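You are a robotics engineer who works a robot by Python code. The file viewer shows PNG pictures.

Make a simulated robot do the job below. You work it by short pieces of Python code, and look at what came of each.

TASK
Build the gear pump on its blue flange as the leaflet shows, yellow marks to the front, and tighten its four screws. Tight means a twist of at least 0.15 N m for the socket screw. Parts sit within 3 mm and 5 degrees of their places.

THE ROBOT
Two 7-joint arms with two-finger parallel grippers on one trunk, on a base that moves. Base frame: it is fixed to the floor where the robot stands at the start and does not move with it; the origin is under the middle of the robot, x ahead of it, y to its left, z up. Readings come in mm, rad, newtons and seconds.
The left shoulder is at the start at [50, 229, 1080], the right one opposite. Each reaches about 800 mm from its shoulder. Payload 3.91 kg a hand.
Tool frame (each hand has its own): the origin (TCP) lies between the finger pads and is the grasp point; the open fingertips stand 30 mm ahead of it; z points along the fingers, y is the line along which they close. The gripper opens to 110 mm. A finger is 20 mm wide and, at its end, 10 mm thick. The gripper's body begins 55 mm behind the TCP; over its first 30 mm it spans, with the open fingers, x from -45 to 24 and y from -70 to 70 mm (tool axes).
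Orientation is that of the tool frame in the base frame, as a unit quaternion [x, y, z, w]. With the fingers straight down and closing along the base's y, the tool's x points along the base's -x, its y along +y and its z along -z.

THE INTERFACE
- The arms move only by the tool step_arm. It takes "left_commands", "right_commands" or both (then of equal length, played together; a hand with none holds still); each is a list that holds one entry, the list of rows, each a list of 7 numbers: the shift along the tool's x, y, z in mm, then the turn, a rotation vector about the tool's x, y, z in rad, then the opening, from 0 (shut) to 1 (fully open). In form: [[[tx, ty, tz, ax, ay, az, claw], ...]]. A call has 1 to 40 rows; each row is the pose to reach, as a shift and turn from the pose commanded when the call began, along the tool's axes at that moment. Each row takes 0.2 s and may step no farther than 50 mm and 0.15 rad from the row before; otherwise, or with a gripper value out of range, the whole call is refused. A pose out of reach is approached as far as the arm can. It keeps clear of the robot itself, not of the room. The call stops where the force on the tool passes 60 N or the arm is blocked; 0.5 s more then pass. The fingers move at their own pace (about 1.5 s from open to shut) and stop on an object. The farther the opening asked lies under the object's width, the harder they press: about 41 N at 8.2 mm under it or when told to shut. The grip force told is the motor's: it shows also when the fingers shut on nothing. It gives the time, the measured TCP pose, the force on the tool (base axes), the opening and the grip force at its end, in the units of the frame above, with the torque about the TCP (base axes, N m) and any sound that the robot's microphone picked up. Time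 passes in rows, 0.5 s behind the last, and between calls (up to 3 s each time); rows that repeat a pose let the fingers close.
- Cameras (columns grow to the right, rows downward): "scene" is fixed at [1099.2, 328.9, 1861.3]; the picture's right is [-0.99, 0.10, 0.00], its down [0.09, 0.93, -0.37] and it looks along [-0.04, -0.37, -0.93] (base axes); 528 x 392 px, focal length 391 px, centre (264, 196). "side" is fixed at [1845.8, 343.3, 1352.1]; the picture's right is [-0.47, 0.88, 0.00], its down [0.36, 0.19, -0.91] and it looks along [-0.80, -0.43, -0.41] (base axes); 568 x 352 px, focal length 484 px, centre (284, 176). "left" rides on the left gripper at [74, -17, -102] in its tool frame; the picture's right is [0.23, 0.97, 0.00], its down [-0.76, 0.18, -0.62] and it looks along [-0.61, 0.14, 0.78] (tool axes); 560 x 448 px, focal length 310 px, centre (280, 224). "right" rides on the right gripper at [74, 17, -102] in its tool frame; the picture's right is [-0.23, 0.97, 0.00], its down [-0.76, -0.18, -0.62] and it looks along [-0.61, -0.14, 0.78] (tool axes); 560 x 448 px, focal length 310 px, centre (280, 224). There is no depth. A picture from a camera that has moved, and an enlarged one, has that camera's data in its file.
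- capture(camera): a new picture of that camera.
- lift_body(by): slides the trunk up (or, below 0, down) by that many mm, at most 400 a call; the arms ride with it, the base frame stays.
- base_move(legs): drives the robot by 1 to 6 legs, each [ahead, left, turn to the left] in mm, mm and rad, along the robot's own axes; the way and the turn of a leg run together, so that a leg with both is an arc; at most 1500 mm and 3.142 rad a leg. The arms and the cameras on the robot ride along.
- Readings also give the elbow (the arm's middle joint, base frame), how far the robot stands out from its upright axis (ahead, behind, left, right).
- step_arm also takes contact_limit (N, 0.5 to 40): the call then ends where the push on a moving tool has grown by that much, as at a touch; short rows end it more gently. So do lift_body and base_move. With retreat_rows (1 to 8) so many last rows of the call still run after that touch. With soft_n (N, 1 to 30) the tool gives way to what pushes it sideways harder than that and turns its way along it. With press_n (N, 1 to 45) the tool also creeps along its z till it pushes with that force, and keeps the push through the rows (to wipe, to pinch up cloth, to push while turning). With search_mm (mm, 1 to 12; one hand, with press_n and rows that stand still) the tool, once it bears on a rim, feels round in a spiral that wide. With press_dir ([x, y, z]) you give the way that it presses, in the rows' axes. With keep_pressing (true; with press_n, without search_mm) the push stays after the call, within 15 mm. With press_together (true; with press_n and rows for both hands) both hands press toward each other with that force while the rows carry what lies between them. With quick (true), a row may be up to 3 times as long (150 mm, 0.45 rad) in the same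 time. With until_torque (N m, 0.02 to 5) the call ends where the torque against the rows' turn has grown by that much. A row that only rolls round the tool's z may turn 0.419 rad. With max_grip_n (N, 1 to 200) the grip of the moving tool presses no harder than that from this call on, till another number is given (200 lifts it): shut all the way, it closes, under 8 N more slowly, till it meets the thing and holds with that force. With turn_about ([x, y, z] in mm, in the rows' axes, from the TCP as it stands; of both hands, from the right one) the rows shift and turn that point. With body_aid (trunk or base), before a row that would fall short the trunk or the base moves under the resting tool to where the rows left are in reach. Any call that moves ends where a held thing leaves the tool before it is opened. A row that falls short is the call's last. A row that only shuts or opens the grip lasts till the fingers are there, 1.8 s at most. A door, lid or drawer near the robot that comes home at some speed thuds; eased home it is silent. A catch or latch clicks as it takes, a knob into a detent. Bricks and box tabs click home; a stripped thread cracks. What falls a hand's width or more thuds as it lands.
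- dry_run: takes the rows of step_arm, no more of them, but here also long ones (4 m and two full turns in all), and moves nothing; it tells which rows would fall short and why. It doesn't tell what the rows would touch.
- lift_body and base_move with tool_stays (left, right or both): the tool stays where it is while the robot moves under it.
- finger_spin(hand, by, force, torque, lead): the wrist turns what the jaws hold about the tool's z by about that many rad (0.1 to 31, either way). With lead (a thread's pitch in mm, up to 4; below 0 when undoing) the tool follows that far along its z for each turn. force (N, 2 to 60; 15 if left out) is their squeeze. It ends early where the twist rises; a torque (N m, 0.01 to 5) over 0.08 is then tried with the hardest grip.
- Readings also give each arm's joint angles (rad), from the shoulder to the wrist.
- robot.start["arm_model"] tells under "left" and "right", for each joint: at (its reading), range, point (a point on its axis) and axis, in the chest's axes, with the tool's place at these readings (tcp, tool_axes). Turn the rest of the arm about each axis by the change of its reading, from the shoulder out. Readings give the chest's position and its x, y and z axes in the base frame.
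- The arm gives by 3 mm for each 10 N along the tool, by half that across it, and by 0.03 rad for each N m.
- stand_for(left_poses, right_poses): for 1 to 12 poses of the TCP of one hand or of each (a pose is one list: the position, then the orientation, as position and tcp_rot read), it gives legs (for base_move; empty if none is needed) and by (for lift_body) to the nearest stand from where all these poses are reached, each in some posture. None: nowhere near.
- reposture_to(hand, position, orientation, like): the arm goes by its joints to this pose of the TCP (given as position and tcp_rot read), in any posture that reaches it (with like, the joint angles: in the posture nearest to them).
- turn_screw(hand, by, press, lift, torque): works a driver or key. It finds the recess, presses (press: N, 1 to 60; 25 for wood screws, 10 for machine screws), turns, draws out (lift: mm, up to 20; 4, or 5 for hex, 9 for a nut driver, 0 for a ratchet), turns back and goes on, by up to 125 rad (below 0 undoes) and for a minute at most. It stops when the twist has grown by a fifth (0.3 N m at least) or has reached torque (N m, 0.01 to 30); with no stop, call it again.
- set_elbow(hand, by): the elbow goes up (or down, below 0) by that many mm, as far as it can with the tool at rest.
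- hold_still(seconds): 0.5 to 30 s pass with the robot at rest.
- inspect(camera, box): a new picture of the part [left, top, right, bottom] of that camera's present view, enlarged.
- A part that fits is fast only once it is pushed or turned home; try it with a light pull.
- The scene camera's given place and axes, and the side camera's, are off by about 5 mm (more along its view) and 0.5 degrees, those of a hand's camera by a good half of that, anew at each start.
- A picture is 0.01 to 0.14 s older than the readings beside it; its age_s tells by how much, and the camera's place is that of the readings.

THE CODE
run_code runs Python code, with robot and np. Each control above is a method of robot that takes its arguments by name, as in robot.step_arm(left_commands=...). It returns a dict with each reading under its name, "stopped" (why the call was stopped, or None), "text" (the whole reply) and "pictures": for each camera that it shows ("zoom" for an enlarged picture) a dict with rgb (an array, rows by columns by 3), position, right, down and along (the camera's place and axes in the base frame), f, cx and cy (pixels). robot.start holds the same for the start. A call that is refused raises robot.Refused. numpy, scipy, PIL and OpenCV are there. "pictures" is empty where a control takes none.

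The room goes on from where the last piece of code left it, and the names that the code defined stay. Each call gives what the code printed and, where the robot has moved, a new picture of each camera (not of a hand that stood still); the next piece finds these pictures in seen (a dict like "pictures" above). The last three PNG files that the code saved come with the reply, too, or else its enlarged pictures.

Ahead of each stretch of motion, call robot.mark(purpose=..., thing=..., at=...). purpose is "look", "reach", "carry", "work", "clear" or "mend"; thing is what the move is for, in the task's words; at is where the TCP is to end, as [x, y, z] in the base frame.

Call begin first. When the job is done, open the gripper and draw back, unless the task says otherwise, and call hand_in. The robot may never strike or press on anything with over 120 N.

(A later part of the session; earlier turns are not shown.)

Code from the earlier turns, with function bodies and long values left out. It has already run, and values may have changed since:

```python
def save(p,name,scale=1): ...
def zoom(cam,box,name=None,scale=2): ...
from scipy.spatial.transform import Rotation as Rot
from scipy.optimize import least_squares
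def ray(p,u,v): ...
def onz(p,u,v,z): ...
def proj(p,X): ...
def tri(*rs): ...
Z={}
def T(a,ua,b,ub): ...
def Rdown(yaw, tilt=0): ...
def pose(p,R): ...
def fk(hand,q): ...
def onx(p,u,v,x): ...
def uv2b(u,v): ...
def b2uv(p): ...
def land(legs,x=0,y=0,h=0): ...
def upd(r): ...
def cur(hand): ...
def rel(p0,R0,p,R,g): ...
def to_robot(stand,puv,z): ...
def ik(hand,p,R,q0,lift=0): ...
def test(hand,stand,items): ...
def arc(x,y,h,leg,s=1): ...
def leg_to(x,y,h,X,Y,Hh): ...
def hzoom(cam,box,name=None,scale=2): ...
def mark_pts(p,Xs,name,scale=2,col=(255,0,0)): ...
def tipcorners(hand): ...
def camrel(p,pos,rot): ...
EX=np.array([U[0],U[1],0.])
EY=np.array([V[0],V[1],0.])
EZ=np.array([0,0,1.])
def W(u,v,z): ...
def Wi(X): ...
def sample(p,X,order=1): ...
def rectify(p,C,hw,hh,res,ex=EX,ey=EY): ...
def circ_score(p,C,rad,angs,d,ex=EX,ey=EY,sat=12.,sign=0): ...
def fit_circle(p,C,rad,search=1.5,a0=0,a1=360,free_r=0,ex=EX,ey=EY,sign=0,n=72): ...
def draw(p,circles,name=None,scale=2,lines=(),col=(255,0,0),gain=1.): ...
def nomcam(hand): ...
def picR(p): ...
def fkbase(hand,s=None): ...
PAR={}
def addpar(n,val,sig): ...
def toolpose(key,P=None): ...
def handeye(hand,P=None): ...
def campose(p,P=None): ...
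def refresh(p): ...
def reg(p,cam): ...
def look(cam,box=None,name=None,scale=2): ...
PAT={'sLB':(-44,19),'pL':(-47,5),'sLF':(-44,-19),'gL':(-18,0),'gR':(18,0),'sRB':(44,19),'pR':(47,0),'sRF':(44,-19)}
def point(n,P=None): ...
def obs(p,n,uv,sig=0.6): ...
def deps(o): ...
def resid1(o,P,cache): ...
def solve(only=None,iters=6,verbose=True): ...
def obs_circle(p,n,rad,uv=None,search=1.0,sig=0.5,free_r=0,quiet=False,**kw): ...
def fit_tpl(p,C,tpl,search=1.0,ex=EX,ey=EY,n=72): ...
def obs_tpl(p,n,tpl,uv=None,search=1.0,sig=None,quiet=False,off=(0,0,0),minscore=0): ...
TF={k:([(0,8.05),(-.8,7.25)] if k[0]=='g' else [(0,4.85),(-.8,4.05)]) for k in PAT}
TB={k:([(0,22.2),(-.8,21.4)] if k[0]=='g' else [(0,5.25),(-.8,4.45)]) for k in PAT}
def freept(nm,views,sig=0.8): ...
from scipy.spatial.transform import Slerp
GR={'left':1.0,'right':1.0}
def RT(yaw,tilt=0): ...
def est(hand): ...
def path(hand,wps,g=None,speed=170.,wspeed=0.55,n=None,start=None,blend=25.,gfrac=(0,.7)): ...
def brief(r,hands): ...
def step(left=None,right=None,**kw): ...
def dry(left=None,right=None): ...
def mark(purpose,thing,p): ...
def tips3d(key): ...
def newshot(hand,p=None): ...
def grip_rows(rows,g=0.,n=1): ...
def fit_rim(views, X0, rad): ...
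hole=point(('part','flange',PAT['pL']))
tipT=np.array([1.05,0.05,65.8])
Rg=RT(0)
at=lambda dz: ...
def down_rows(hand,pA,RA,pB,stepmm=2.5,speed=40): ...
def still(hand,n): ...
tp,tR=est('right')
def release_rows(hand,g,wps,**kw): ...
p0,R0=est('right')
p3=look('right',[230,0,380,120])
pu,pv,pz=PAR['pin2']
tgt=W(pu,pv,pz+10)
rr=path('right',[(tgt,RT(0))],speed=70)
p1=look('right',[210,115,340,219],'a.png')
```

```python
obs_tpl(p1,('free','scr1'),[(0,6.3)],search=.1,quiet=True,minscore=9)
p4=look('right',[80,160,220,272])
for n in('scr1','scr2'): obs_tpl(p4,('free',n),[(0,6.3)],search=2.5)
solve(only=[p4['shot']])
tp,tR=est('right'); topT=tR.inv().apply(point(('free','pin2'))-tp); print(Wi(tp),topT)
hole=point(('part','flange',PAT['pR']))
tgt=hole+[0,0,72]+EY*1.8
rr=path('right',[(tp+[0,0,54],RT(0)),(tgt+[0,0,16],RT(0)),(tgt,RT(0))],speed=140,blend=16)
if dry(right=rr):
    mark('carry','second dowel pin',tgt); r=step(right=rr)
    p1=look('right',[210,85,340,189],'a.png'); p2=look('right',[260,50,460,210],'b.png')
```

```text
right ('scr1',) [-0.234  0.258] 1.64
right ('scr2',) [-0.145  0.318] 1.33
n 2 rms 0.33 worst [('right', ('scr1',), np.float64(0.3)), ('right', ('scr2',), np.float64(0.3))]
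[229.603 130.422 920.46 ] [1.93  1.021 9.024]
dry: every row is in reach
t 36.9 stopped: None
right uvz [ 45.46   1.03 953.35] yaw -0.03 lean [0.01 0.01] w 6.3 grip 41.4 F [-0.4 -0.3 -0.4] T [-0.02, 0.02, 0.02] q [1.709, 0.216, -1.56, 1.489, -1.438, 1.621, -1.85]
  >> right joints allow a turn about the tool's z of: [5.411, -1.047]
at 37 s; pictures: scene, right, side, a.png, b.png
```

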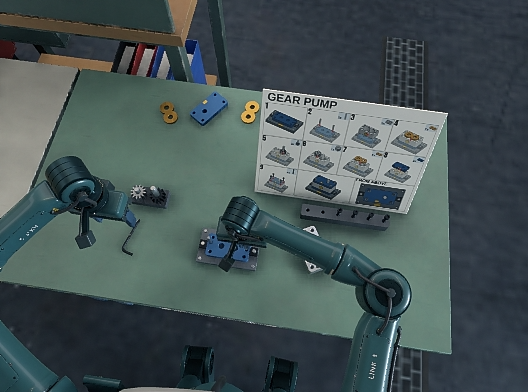

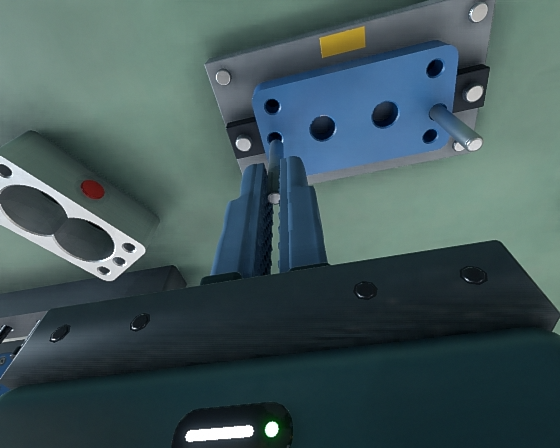

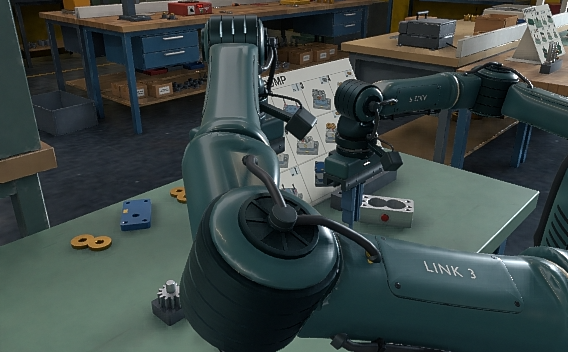

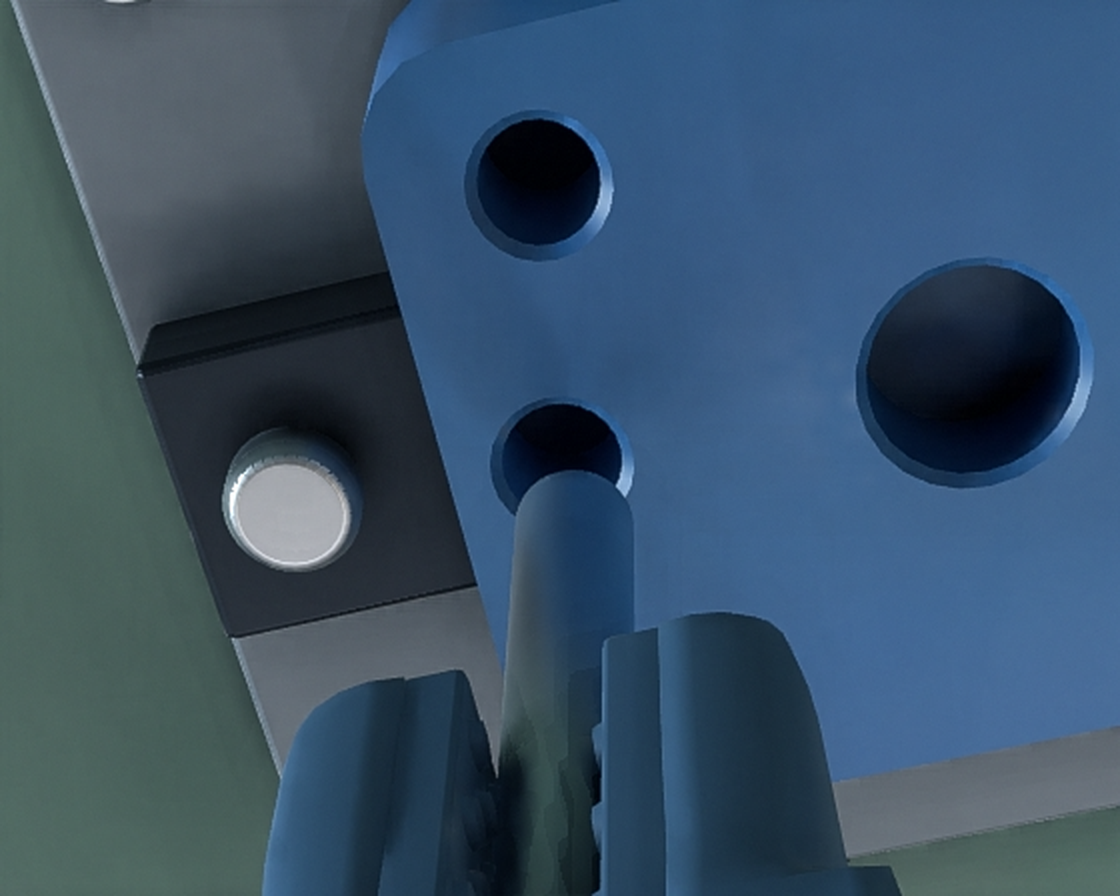

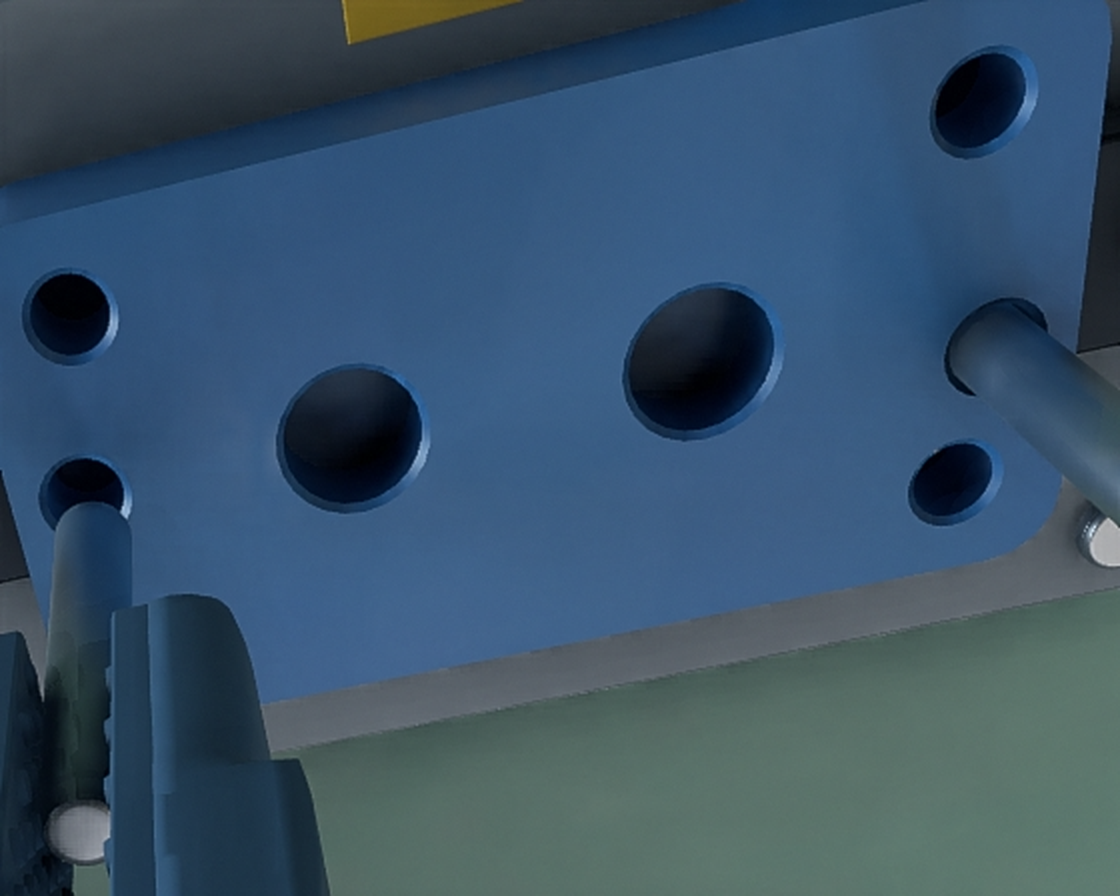

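```python
for nm in('sRF','gR'): obs_tpl(p1,('part','flange',PAT[nm]),TF[nm],search=2)
for nm in('sLF','sLB','gL','gR','sRF'): obs_tpl(p2,('part','flange',PAT[nm]),TF[nm],search=2)
SD=solve(); print(PAR['flange'],PAR[p1['shot']])
tp,tR=est('right')
def fit_rim_z(p,us,z,rad,X0):
    P=np.array([onz(p,u[0]/2,u[1]/2,z)[:2] for u in us])
    s=least_squares(lambda x:np.linalg.norm(P-x,axis=1)-rad,X0[:2]); return np.array([*s.x,z]),s.fun
X,e=fit_rim_z(p1,[(515,518),(527,490),(549,475),(575,471),(602,478),(623,495),(633,520)],tp[2]-63.6,3.9,tp+tR.apply([1.9,0,0]))
hole=point(('part','flange',PAT['pR']))
tipT=tR.inv().apply(X-tp)+[0,0,1]; print(Wi(X),e,'hole',Wi(hole),'tipT',tipT)
assert np.abs(tipT[:2]-[1.9,0]).max()<1
rr=down_rows('right',at(3),Rg,at(-17))
mark('carry','second dowel pin',at(-13)); r=step(right=rr,contact_limit=10)
tp,tR=est('right'); print('tip',Wi(tp+tR.apply(tipT))-Wi(hole))
p1=look('right',[210,85,340,189],'a.png')
```

```text
right ('flange', (44, -19)) [0.363 0.404] 1.97
right ('flange', (18, 0)) [0.375 0.328] 1.82
right ('flange', (-44, -19)) [0.507 0.273] 1.76
right ('flange', (-44, 19)) [0.451 0.242] 1.71
right ('flange', (-18, 0)) [0.46  0.289] 1.63
right ('flange', (18, 0)) [0.388 0.334] 1.68
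right ('flange', (44, -19)) [0.367 0.404] 1.79
n 129 rms 0.61 worst [('scene', ('scr1',), np.float64(3.0)), ('scene', ('scr2',), np.float64(2.5)), ('right', ('flange', (-47, 5)), np.float64(2.0)), ('right', (('right', 15.5), -1, 1), np.float64(1.7))]
[ -1.304  -1.919 881.105   0.001] [ 0.397  0.255  0.182  0.    -0.    -0.001]
[ 44.87   -1.315 890.019] [ 0.071  0.08   0.003 -0.063 -0.045  0.053  0.114] hole [ 45.696  -1.849 881.105] tipT [ 2.113  0.121 64.599]
t 39.8 stopped: stopped in row 11 (right hand): the force on the tool changed by as much as was asked; the commanded pose now lies on the row's line, as far along as the tool got
right uvz [ 46.49  -0.14 933.06] yaw -0.05 lean [-0.19  0.39] w 6.3 grip 40.9 F [-0.   0.8  2. ] T [-0.03, 0.02, -0.03] q [1.677, 0.227, -1.58, 1.515, -1.473, 1.587, -1.838]
  >> right joints allow a turn about the tool's z of: [4.887, -1.047]
  >> stopped in row 11 (right hand): the force on the tool changed by as much as was asked; the commanded pose now lies on the row's line, as far along as the tool got
tip [  0.463   0.044 -12.655]
at 40 s; pictures: scene, right, side, a.png
```

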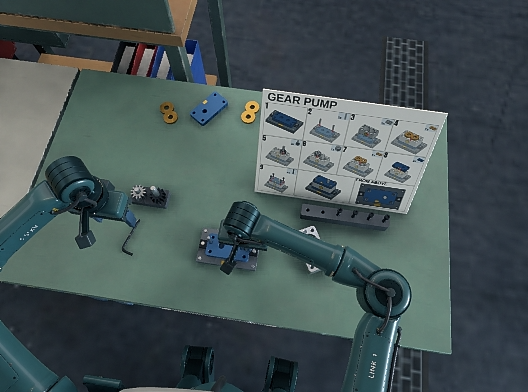

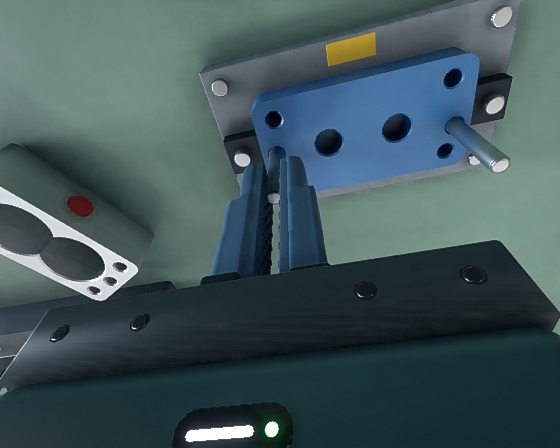

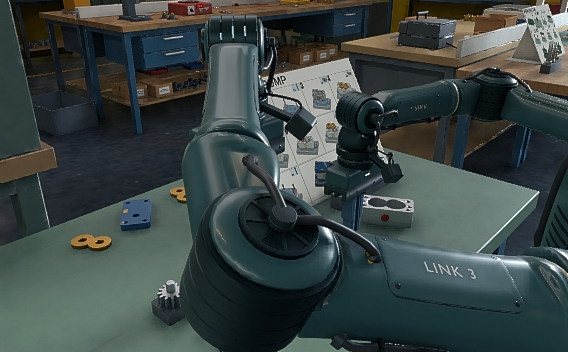

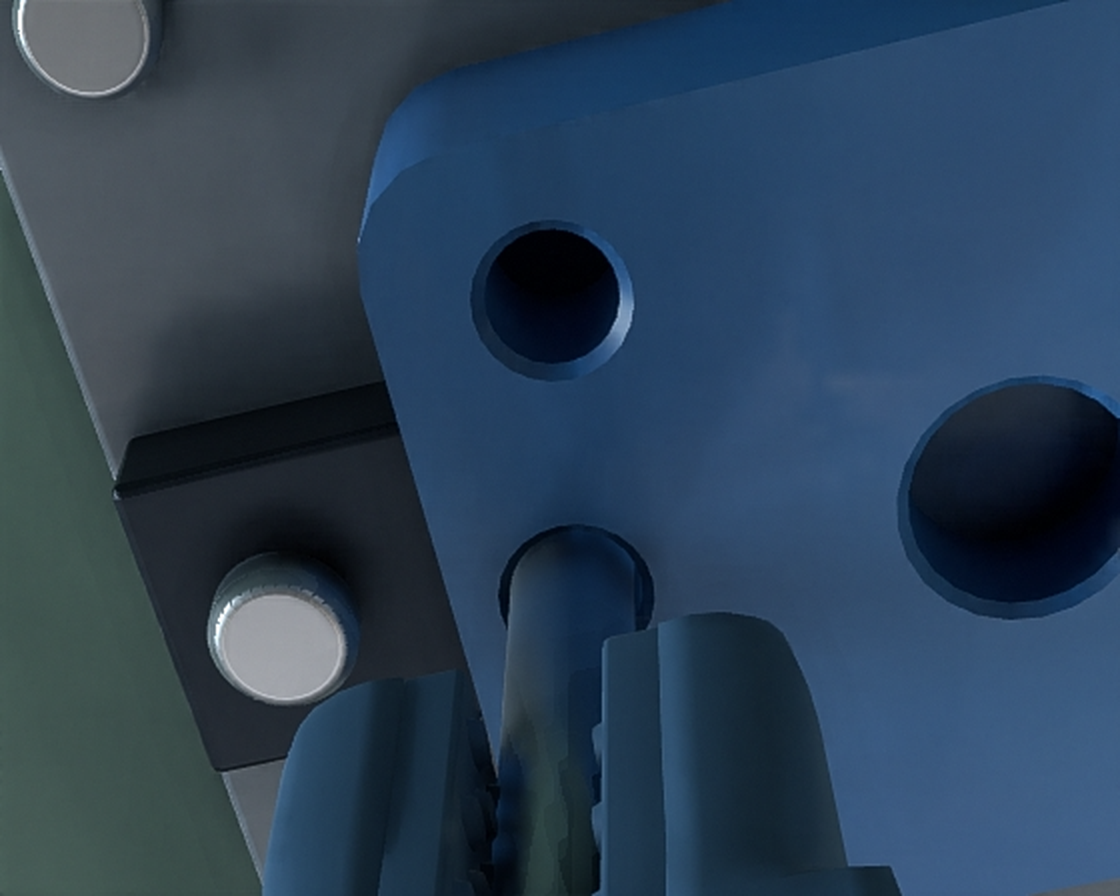

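```python
p0,R0=est('right'); bu,bv,bz,ba=PAR['body']; Rb=RT(np.degrees(ba)-90); tgt=W(bu,bv,bz+6)
GR['right']=22/110
rr=[[0,0,0,0,0,0,22/110]]+path('right',[(p0+[0,0,48],RT(0)),(tgt+[0,0,62],Rb),(tgt,Rb)],g=82/110,speed=140,blend=20,gfrac=(.2,.7))
if dry(right=rr):
    mark('reach','pump body',tgt); r=step(right=rr)
    p1=look('right',[170,70,400,254],'a.png'); p2=look('side',[335,155,435,235],'b.png'); p3=look('scene',[190,215,270,280],'c.png')
```

```text
dry: every row is in reach
t 43.0 stopped: None
right uvz [211.53  25.7  893.32] yaw 29.53 lean [ 0.38 -0.43] w 81.9 grip 0.0 F [ 0.3 -0.4  0. ] T [0.01, 0.01, 0.0] q [1.604, 0.66, -1.606, 1.667, -1.543, 1.564, -2.635]
  >> right joints allow a turn about the tool's z of: [5.585, -0.349]
at 43 s; pictures: scene, right, side, a.png, b.png, c.png
```

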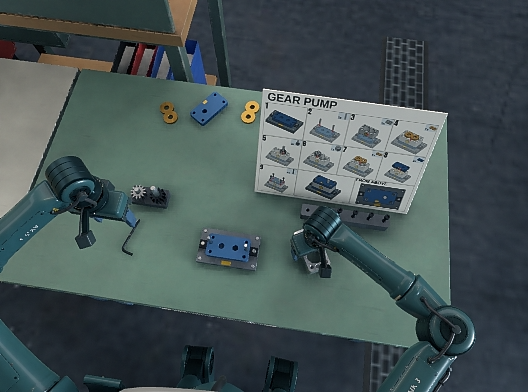

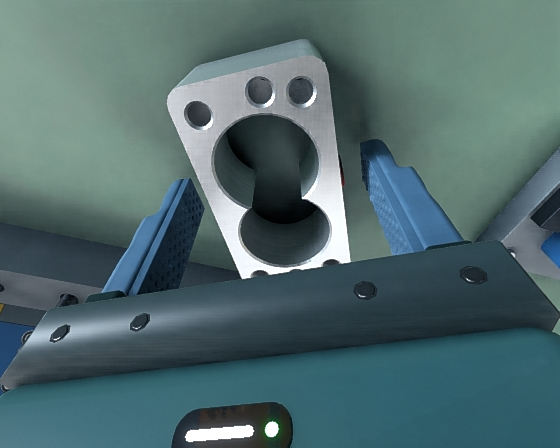

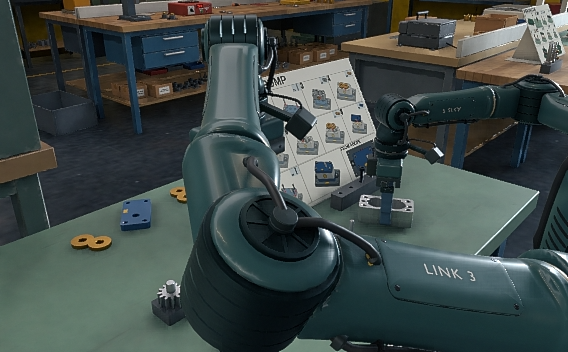

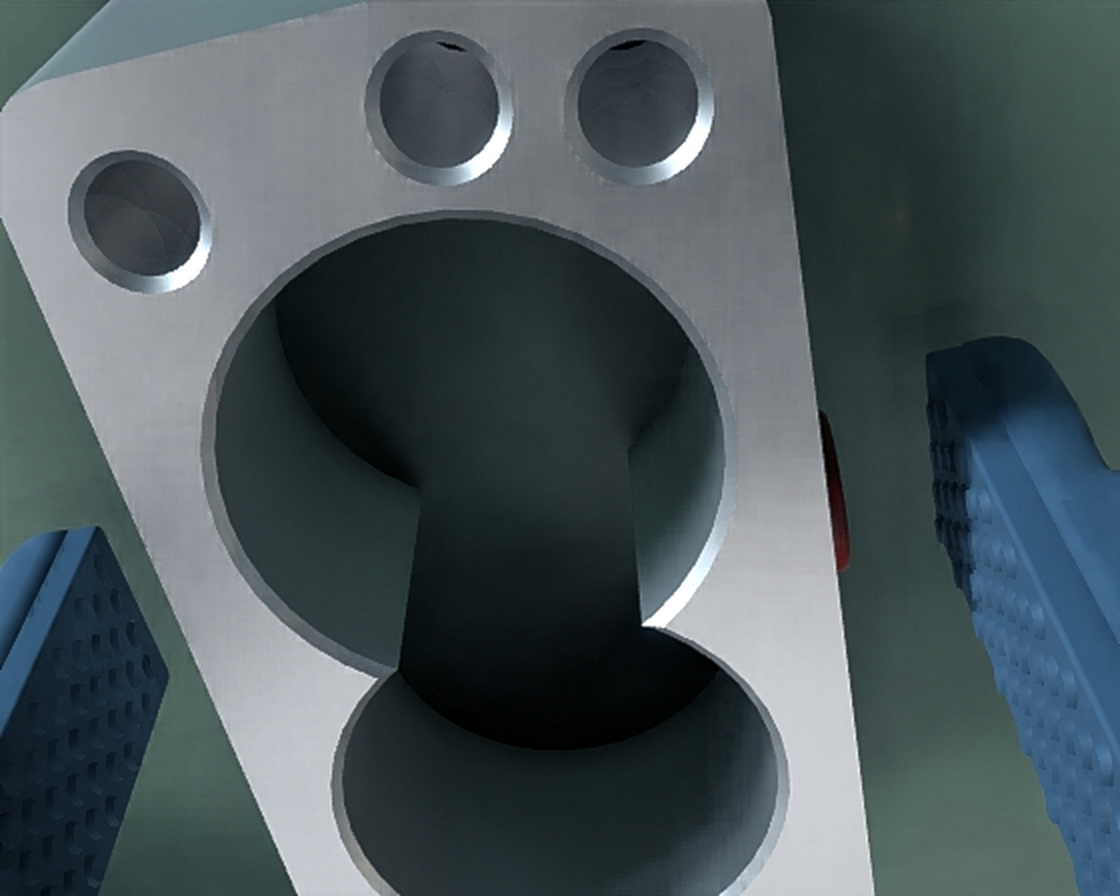

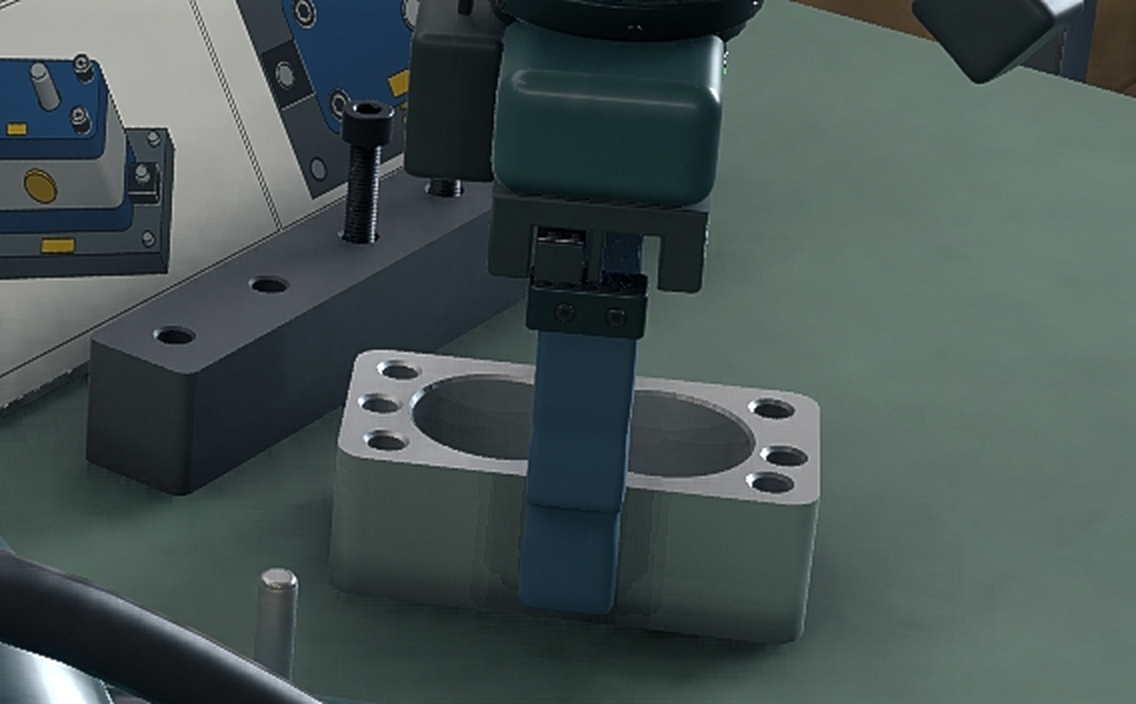

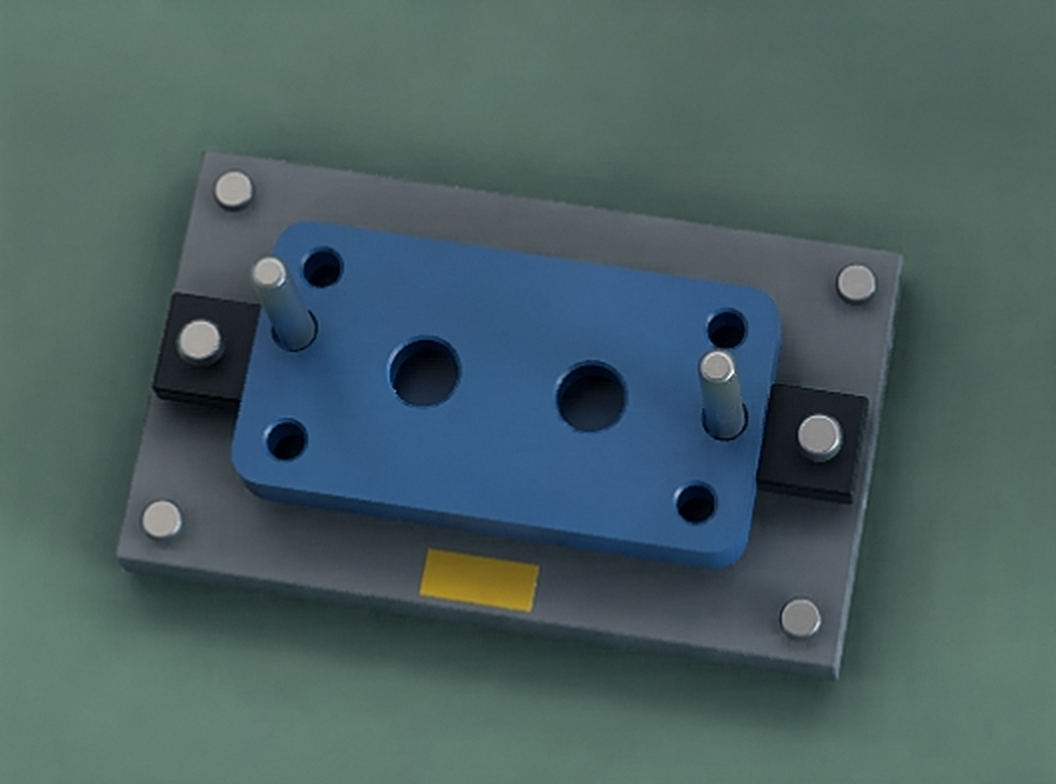

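```python
for nm in('sLF','pL','sLB','gL'): obs_tpl(p1,('part','body',PAT[nm]),TB[nm],search=1.5)
obs(p1,('tip',p1['shot'],1,-1),np.array((101,525))/2,1.2);obs(p1,('tip',p1['shot'],-1,-1),np.array((169,678))/2,1.2);obs(p1,('tip',p1['shot'],1,1),np.array((926,354))/2,1.2)
pl=look('left',[0,0,140,112])
for nm in('sLB','sLF','gL'): obs_tpl(pl,('part','flange',PAT[nm]),TF[nm],search=2,quiet=1)
addpar('topL',[-48.3,3,924.3],[5,5,5]);addpar('topR',[45.7,-1.9,924.3],[5,5,5])
obs(pl,('free','topL'),np.array((258,572))/2,.6);obs(p3,('free','topL'),np.array((268,272))/2,.6);obs(p3,('free','topR'),np.array((718,366))/2,.6);obs(p2,('free','topR'),np.array((279,576))/2,.6)
SD=solve()
for n in('topL','topR','flange','body','cam_right',p1['shot']): print(n,PAR[n],SD[n])
tp,tR=est('right')
mark('reach','pump body',tp); r=step(right=[[0,0,0,0,0,0,0.]])
pg=look('right',[160,60,400,252],'a.png')
```

```text
right ('body', (-44, -19)) [ 0.154 -0.492] 1.91
right ('body', (-47, 5)) [ 0.247 -0.467] 1.63
right ('body', (-44, 19)) [ 0.287 -0.454] 1.6
right ('body', (-18, 0)) [ 0.229 -0.558] 1.4
n 143 rms 0.59 worst [('scene', ('scr1',), np.float64(3.0)), ('scene', ('scr2',), np.float64(2.5)), ('right', ('flange', (-47, 5)), np.float64(2.0)), ('right', (('right', 15.5), -1, 1), np.float64(1.8))]
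topL [-48.164   3.152 925.128] [0.311 0.361 0.585]
topR [ 46.245  -1.933 924.817] [0.335 0.395 0.58 ]
flange [ -1.304  -1.98  881.023   0.001] [0.226 0.335 0.482 0.001]
body [211.182  25.926 886.518   2.082] [0.223 0.335 0.5   0.001]
cam_right [ 1.939  2.262 -3.605  0.002  0.003 -0.007] [0.351 0.286 0.46  0.002 0.002 0.001]
('right', 43.0) [ 0.103 -0.336  0.253  0.    -0.    -0.   ] [0.25  0.264 0.329 0.001 0.001 0.001]
t 44.2 stopped: None
right uvz [211.17  25.51 893.65] yaw 29.56 lean [ 0.39 -0.42] w 62.5 grip 41.2 F [ 0.3 -0.2 -0.2] T [-0.09, 0.06, 0.01] q [1.604, 0.66, -1.604, 1.669, -1.543, 1.564, -2.634]
  >> left_mean force: [-0.27, 0.12, -0.02]
  >> right_mean force: [0.15, 0.01, 0.05]
  >> right joints allow a turn about the tool's z of: [5.585, -0.349]
at 44 s; pictures: scene, right, side, a.png
```

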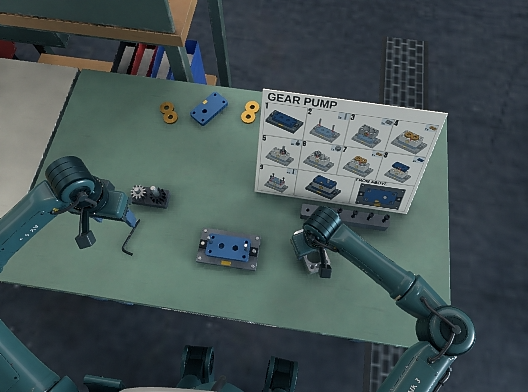

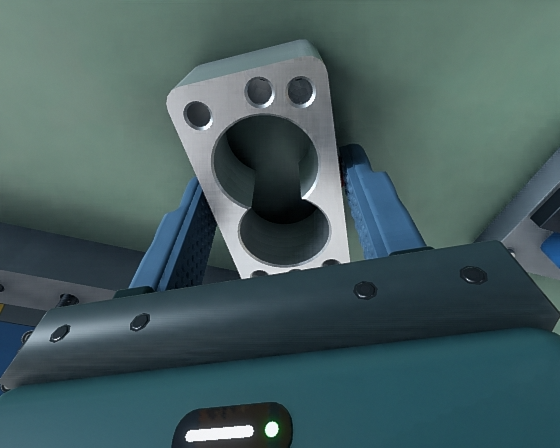

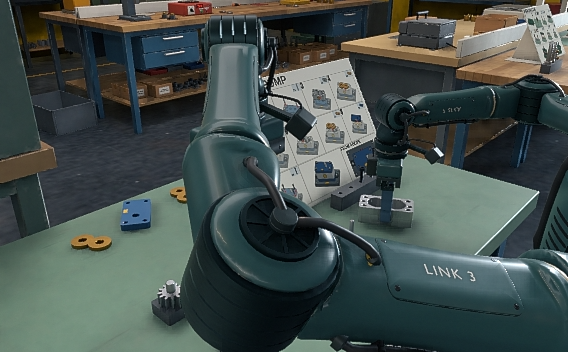

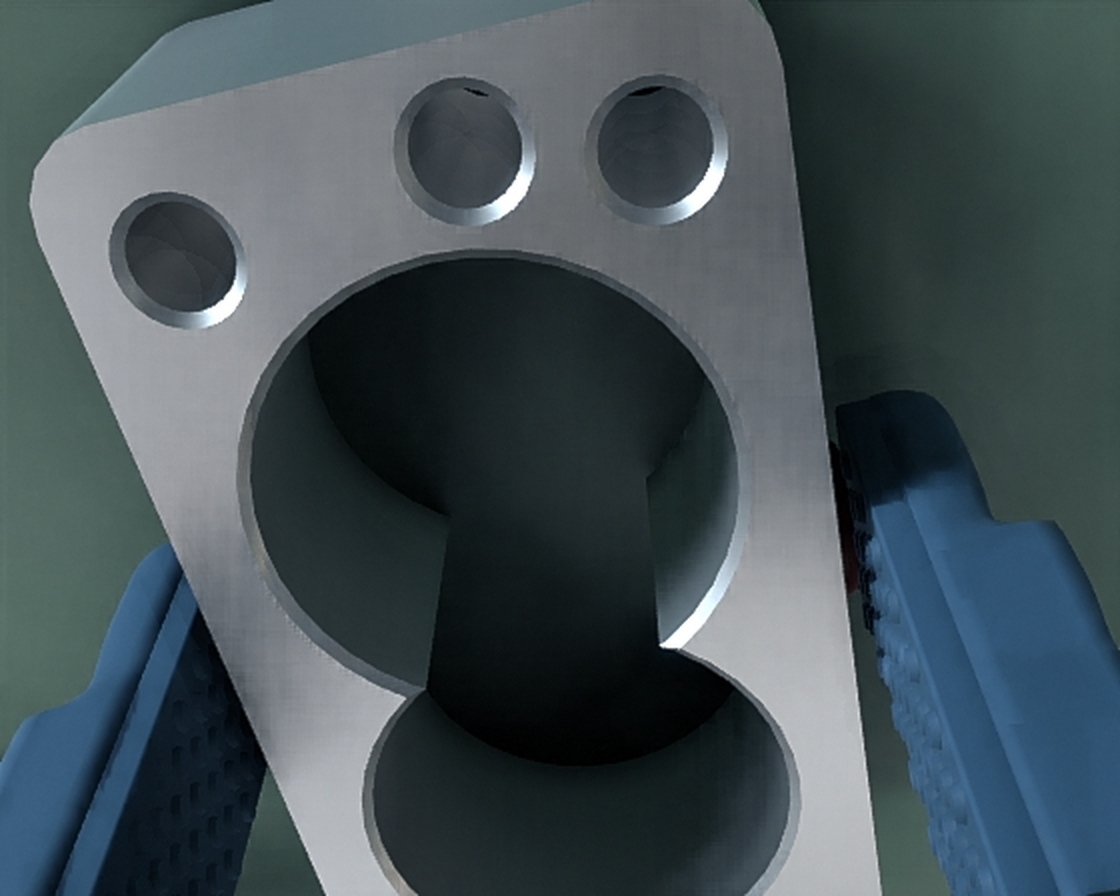

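```python
RW=Rot.from_matrix(np.array([EX,EY,EZ]).T)
def partpose(name):
    u,v,z,a=PAR[name]; return W(u,v,z),RW*Rot.from_euler('z',a)
def fitpart(pics_models,T0,sig=(1.5,1.5,1.5,.02,.02,.03),search=1.5,iters=2,verbose=True,extra=None):
    """6-dof pose (base frame) of a part from circle templates seen in pictures."""
    t0,R0=T0; x=np.zeros(6)
    def pose_(x): return t0+x[:3],R0*Rot.from_rotvec(x[3:])
    for it in range(iters):
        t,R=pose_(x); ob=[]
        for p,model in pics_models:
            for l,tpl in model:
                l3=np.array([*l,0][:3],float); C,s=fit_tpl(p,t+R.apply(l3),tpl,search if it==0 else .5,R.apply([1,0,0]),R.apply([0,1,0]))
                ob.append((p,l3,proj(p,C),s,np.linalg.norm(C-p['position'])/p['f']))
        def f(x):
            t,R=pose_(x); out=[(proj(p,t+R.apply(l))-u)*m/0.06 for p,l,u,s,m in ob]
            if extra: out.append(extra(t,R))
            return np.concatenate(out+[x/np.array(sig)])
        s=least_squares(f,x,loss='soft_l1',f_scale=2.); x=s.x
    if verbose: print('fit d',x[:3],np.degrees(x[3:]),'res',np.abs(s.fun[:2*len(ob)]).reshape(-1,2).max(1).round(1),'score',np.array([o[3] for o in ob]).round(1),'sd',np.sqrt(np.diag(np.linalg.inv(s.jac.T@s.jac)))*[1,1,1,57,57,57])
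    return pose_(x)
def to_tool(T,tool): return tool[1].inv().apply(T[0]-tool[0]),tool[1].inv()*T[1]
def from_tool(T,tool): return tool[0]+tool[1].apply(T[0]),tool[1]*T[1]
def tool_for(Tpart,Tin):
    R=Tpart[1]*Tin[1].inv(); return Tpart[0]-R.apply(Tin[0]),R
def show(T,nm=''):
    x=T[1].apply([1,0,0]);z=T[1].apply([0,0,1]); print(nm,'uvz',Wi(T[0]).round(2),'yaw %.2f'%np.degrees(np.arctan2(x@EY,x@EX)),'up leans',np.degrees([z@EX,z@EY]).round(2))
MB=[(PAT[n],TB[n]) for n in('sLF','pL','sLB')]+[(PAT['gL'],[(0,22.2,45,315),(-.8,21.4,45,315)]),(PAT['gR'],[(0,22.2,-135,-50),(0,22.2,50,135),(-.8,21.4,-135,-50),(-.8,21.4,50,135)])]
Tb=fitpart([(pg,MB)],partpose('body')); show(Tb); Tin=to_tool(Tb,est('right')); print(Tin[0])
ft,fR=partpose('flange')
goal=lambda dz:(ft+[0,0,dz],fR)
tp,tR=est('right'); pH,RH=tool_for(goal(44+36+8),Tin); print(Wi(pH))
mid=tp+[0,0,pH[2]+8-tp[2]]
Rm=Slerp([0,1],Rot.concatenate([tR,RH]))
rr=path('right',[(tp+[0,0,30],tR),(mid+0.2*(pH-mid)*[1,1,0],Rm(.22)),(pH+[0,0,8],RH),(pH,RH)],speed=130,wspeed=.6,blend=22)
print(len(rr))
if dry(right=rr):
    mark('carry','pump body',pH); r=step(right=rr)
    p1=look('right',[160,20,400,252],'a.png'); p2=look('left',[0,0,140,112],'b.png')
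```

```text
fit d [ 0.083  0.34  -0.041] [0.035 0.108 0.074] res [0.2 0.2 0.2 0.3 0.1] score [1.9 1.6 1.6 1.7 1.7] sd [0.038 0.078 0.143 0.411 0.174 0.062]
 uvz [211.19  25.58 886.48] yaw 119.35 up leans [-0.02  0.11]
[ 0.034 -0.039  7.429]
[ -1.211  -1.918 976.451]
21
dry: every row is in reach
t 48.9 stopped: None
right uvz [ -1.57  -2.34 977.72] yaw -89.95 lean [-0.49  0.07] w 62.5 grip 40.8 F [ 0.5 -0.4 -2.8] T [0.04, 0.02, -0.02] q [1.806, 0.075, -1.606, 1.354, -1.337, 1.595, -0.279]
  >> right joints allow a turn about the tool's z of: [3.84, -2.618]
at 49 s; pictures: scene, right, side, a.png, b.png
```

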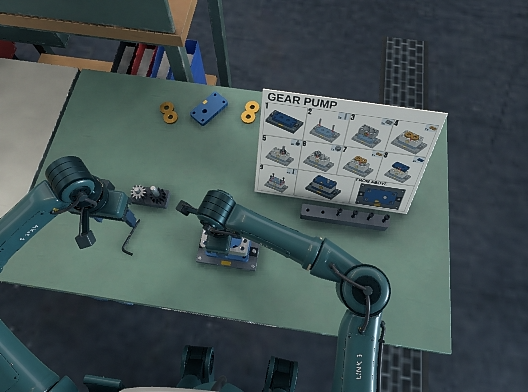

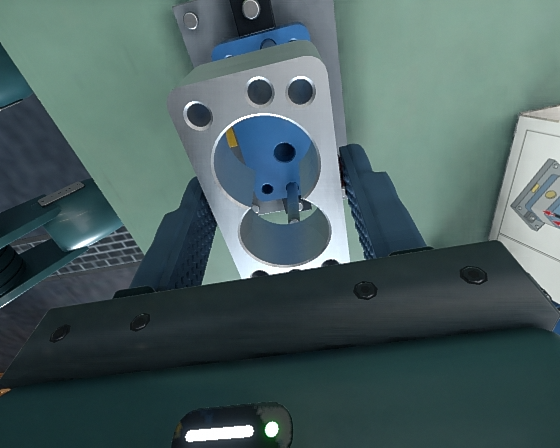

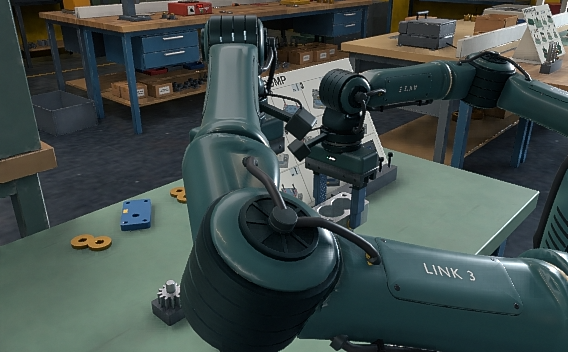

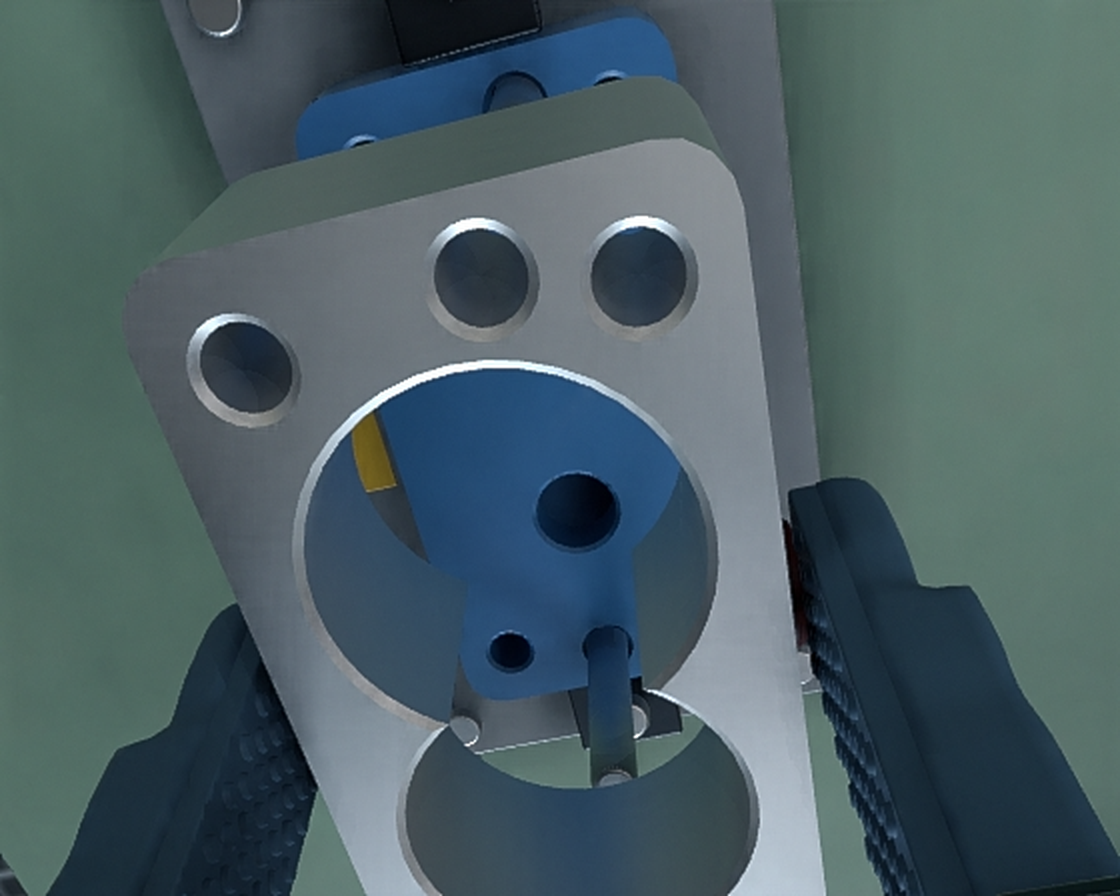

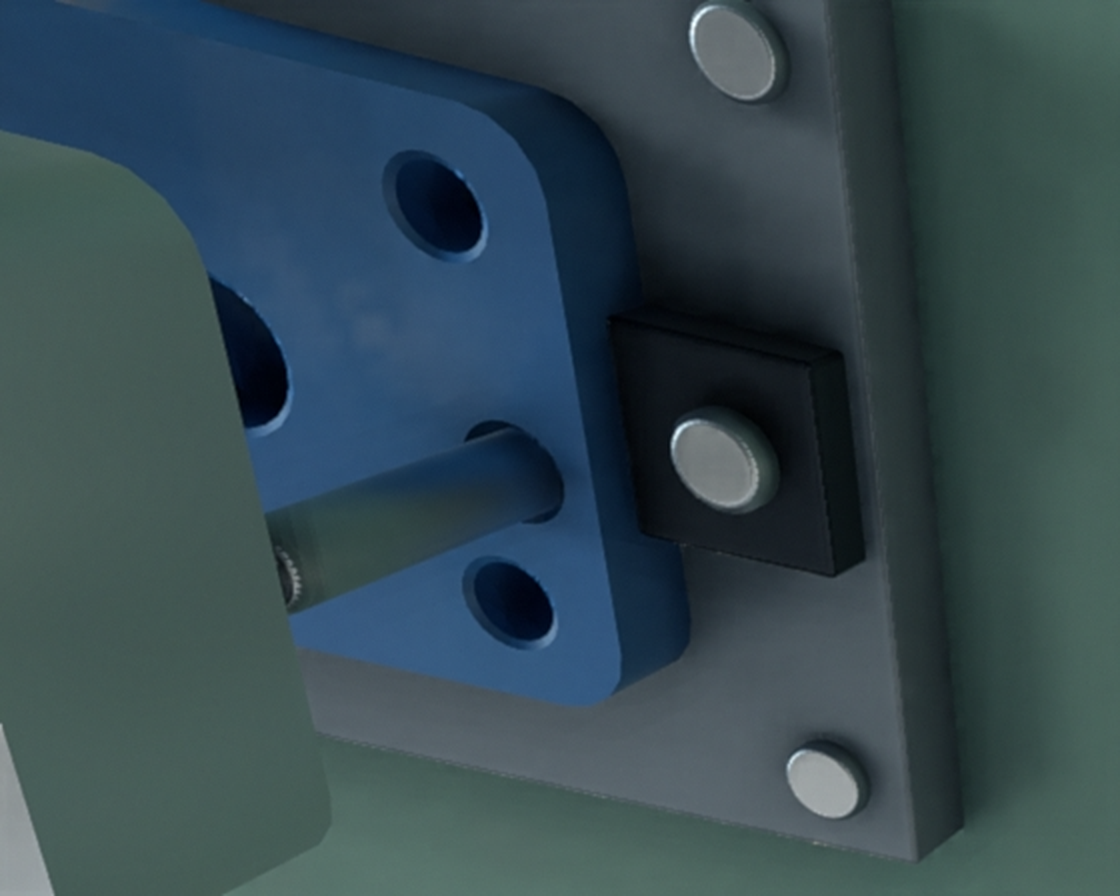

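```python
studs={'kLB':((249,210),(197,391)),'kLF':((178,535),(515,559)),'kRF':((808,632),(956,238)),'kL':((215,357),(361,417)),'kR':((826,452),(797,127))}
for nm,(a,b) in studs.items():
    X,e=tri(ray(Z['sc_fl'],a[0]/2,a[1]/2),ray(Z['sd_fl'],b[0]/2,b[1]/2)); addpar(nm,Wi(X),[5,5,5])
    C,rr_,s=fit_circle(Z['l0'],X,3.9,1,free_r=.6) if nm!='kR' else (X,0,0); print(nm,Wi(X),e,rr_)
```

```text
kLB [-70.485  34.899 867.873] [0.04, 0.04] 3.909528227783322
kLF [-70.371 -39.1   868.097] [0.04, 0.04] 4.0310028406547245
kRF [ 67.746 -38.827 867.777] [0.03, 0.03] 4.018501075011315
kL [-68.492  -1.997 879.021] [0.25, 0.25] 4.227105747466165
kR [ 65.832  -1.942 878.256] [0.08, 0.08] 0
at 49 s; pictures: none, as the robot has not moved
```

```python
TS={n:[(0,4.25 if n in('kL','kR') else 3.95)] for n in studs}
for nm,(a,b) in studs.items():
    obs_tpl(Z['sc_fl'],('free',nm),TS[nm],np.array(a)/2,search=.5,quiet=1,sig=.6);obs_tpl(Z['sd_fl'],('free',nm),TS[nm],np.array(b)/2,search=.5,quiet=1,sig=.6)
    if nm!='kR': obs_tpl(Z['l0'],('free',nm),TS[nm],search=.8,quiet=1)
for nm in('kL','kLB'): obs_tpl(pl,('free',nm),TS[nm],search=.8)
p3=look('right',[170,0,310,112]); p4=look('right',[235,125,335,225])
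for nm in('kL','kLF'): obs_tpl(p3,('free',nm),TS[nm],search=2)
for nm in('gR','sRF'): obs_tpl(p4,('part','flange',PAT[nm]),TF[nm],search=2)
SD=solve(); print(PAR['flange'],PAR[p1['shot']],SD[p1['shot']])
tool=est('right'); Tb=fitpart([(p1,MB)],from_tool(Tin,tool),sig=(.5,.5,.5,.004,.02,.01)); show(Tb); Tin2=to_tool(Tb,tool); print(Tin2[0],np.degrees((Tin[1].inv()*Tin2[1]).as_rotvec()))
for n,t in(('pL','topL'),('pR','topR')): print(n,Wi(Tb[0]+Tb[1].apply([*PAT[n],-35.7])),PAR[t])
def outline(T,z,hx=55,hy=29,r_=7):
    f=lambda x,y:T[0]+T[1].apply([x,y,z]); a,b=hx-r_,hy-r_
    return [(f(-a,-hy),f(a,-hy)),(f(-a,hy),f(a,hy)),(f(-hx,-b),f(-hx,b)),(f(hx,-b),f(hx,b))]
draw(p1,[(Tb[0]+Tb[1].apply([*l,0]),t[0][1]) for l,t in MB]+[(point(('free','topR')),2.9)],'a.png',lines=outline(Tb,0)+outline(Tb,-35.7)[2:3])
for nm in('sLB','sLF'): obs_tpl(p2,('part','flange',PAT[nm]),TF[nm],search=2,quiet=1)
solve(only=[p2['shot']])
draw(p2,[(point(('free','topL')),2.9)],'b.png',lines=outline(Tb,0)+outline(Tb,-35.7))
```

```text
left ('kL',) [ 0.036 -0.245] 2.15
left ('kLB',) [ 0.115 -0.032] 2.34
right ('kL',) [-0.526  0.287] 2.13
right ('kLF',) [-0.599  0.382] 2.06
right ('flange', (18, 0)) [-0.539  0.267] 1.51
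right ('flange', (44, -19)) [-0.515  0.221] 1.74
n 163 rms 0.58 worst [('scene', ('scr1',), np.float64(3.0)), ('scene', ('scr2',), np.float64(2.5)), ('right', ('flange', (-47, 5)), np.float64(2.0)), ('right', (('right', 15.5), -1, 1), np.float64(1.8))]
[ -1.365  -1.847 880.885   0.001] [-0.432  0.296 -0.276  0.     0.     0.001] [0.278 0.346 0.294 0.001 0.001 0.001]
fit d [-0.131  0.047 -0.128] [-0.003 -0.056  0.037] res [0.1 0.2 0.1 0.6 0.2] score [1.8 1.6 1.7 1.8 1.5] sd [0.059 0.052 0.129 0.202 0.167 0.057]
 uvz [ -0.98  -2.5  969.96] yaw -0.06 up leans [-0.03 -0.24]
[-0.106 -0.052  7.555] [-0.003 -0.056  0.037]
pL [-47.958   2.698 934.255] [-48.228   3.296 925.006]
pR [ 46.038  -2.393 934.281] [ 46.194  -1.786 924.647]
n 2 rms 0.49 worst [('left', ('flange', (-44, 19)), np.float64(0.6)), ('left', ('flange', (-44, -19)), np.float64(0.4))]
at 49 s; pictures: a.png, b.png
```

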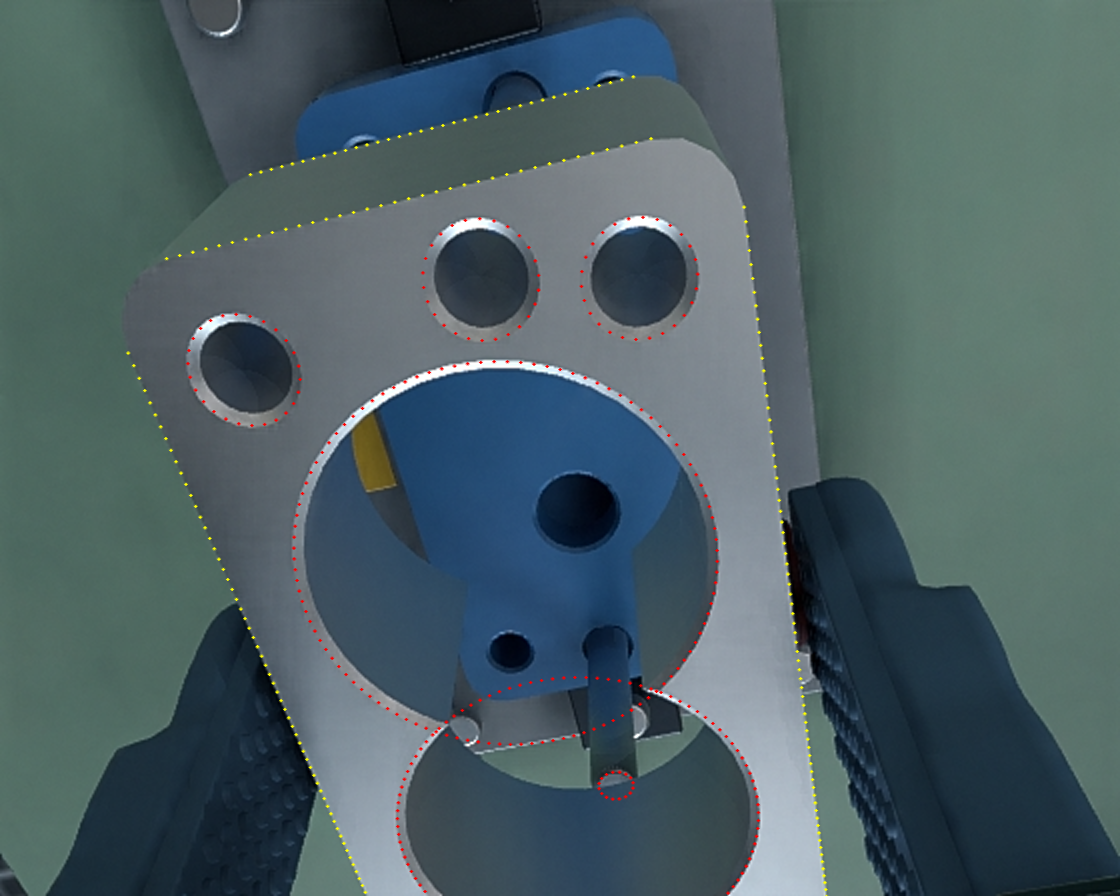

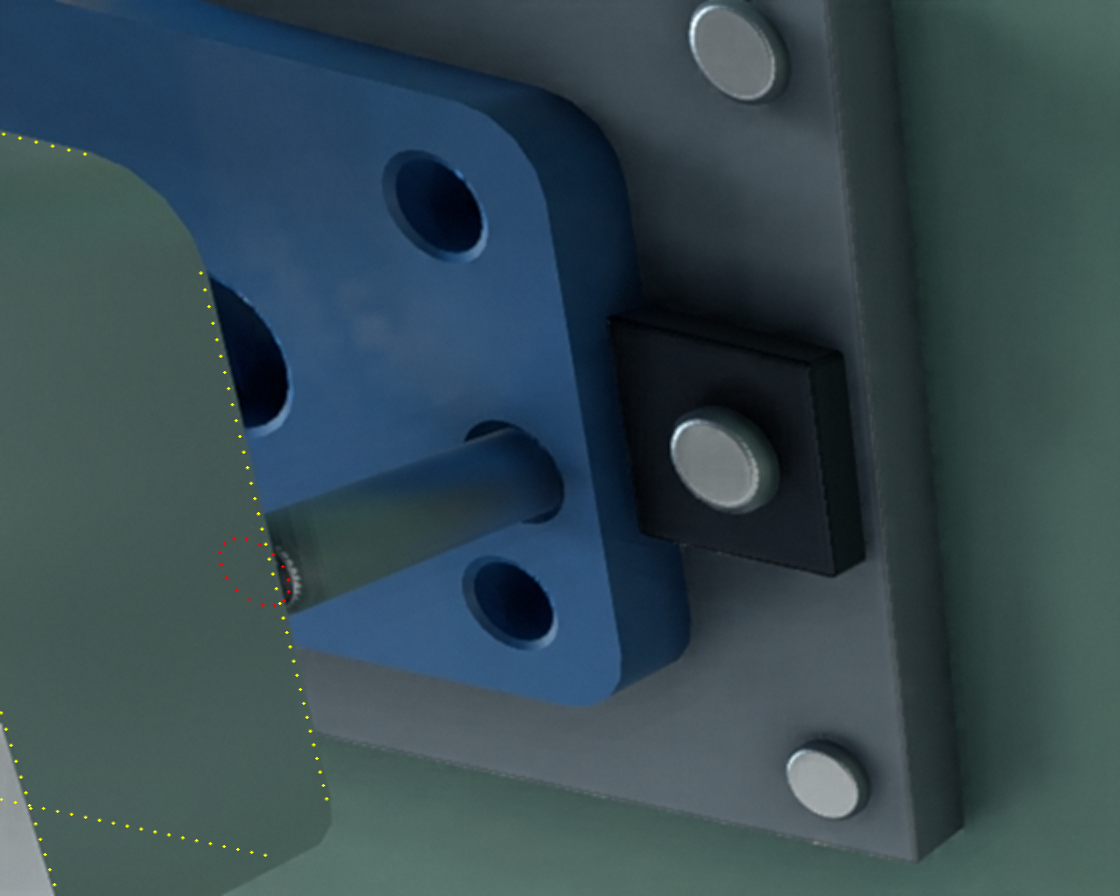

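```python
ft,fR=partpose('flange'); Tin=Tin2
pA,RA=tool_for((ft+EX*0.2+[0,0,44+35.7+3],fR),Tin); pB=pA-[0,0,3+44+4]
rr=down_rows('right',pA,RA,pB,stepmm=3.5)
mark('carry','pump body',pB+[0,0,4]); r=step(right=rr,contact_limit=12)
show(from_tool(Tin,est('right')),'body')
p1=look('right',[160,20,400,252],'a.png'); p2=look('left',[0,0,140,112],'b.png')
```

```text
t 52.8 stopped: None
right uvz [ -0.91  -2.06 925.11] yaw -89.78 lean [-0.52 -0.18] w 62.5 grip 40.7 F [-0.2  0.5  8.2] T [0.16, -0.17, 0.02] q [1.723, 0.077, -1.662, 1.381, -1.401, 1.515, -0.267]
  >> right joints allow a turn about the tool's z of: [3.316, -2.618]
body uvz [ -0.87  -2.13 917.56] yaw 0.05 up leans [ 0.01 -0.  ]
at 53 s; pictures: scene, right, side, a.png, b.png
```

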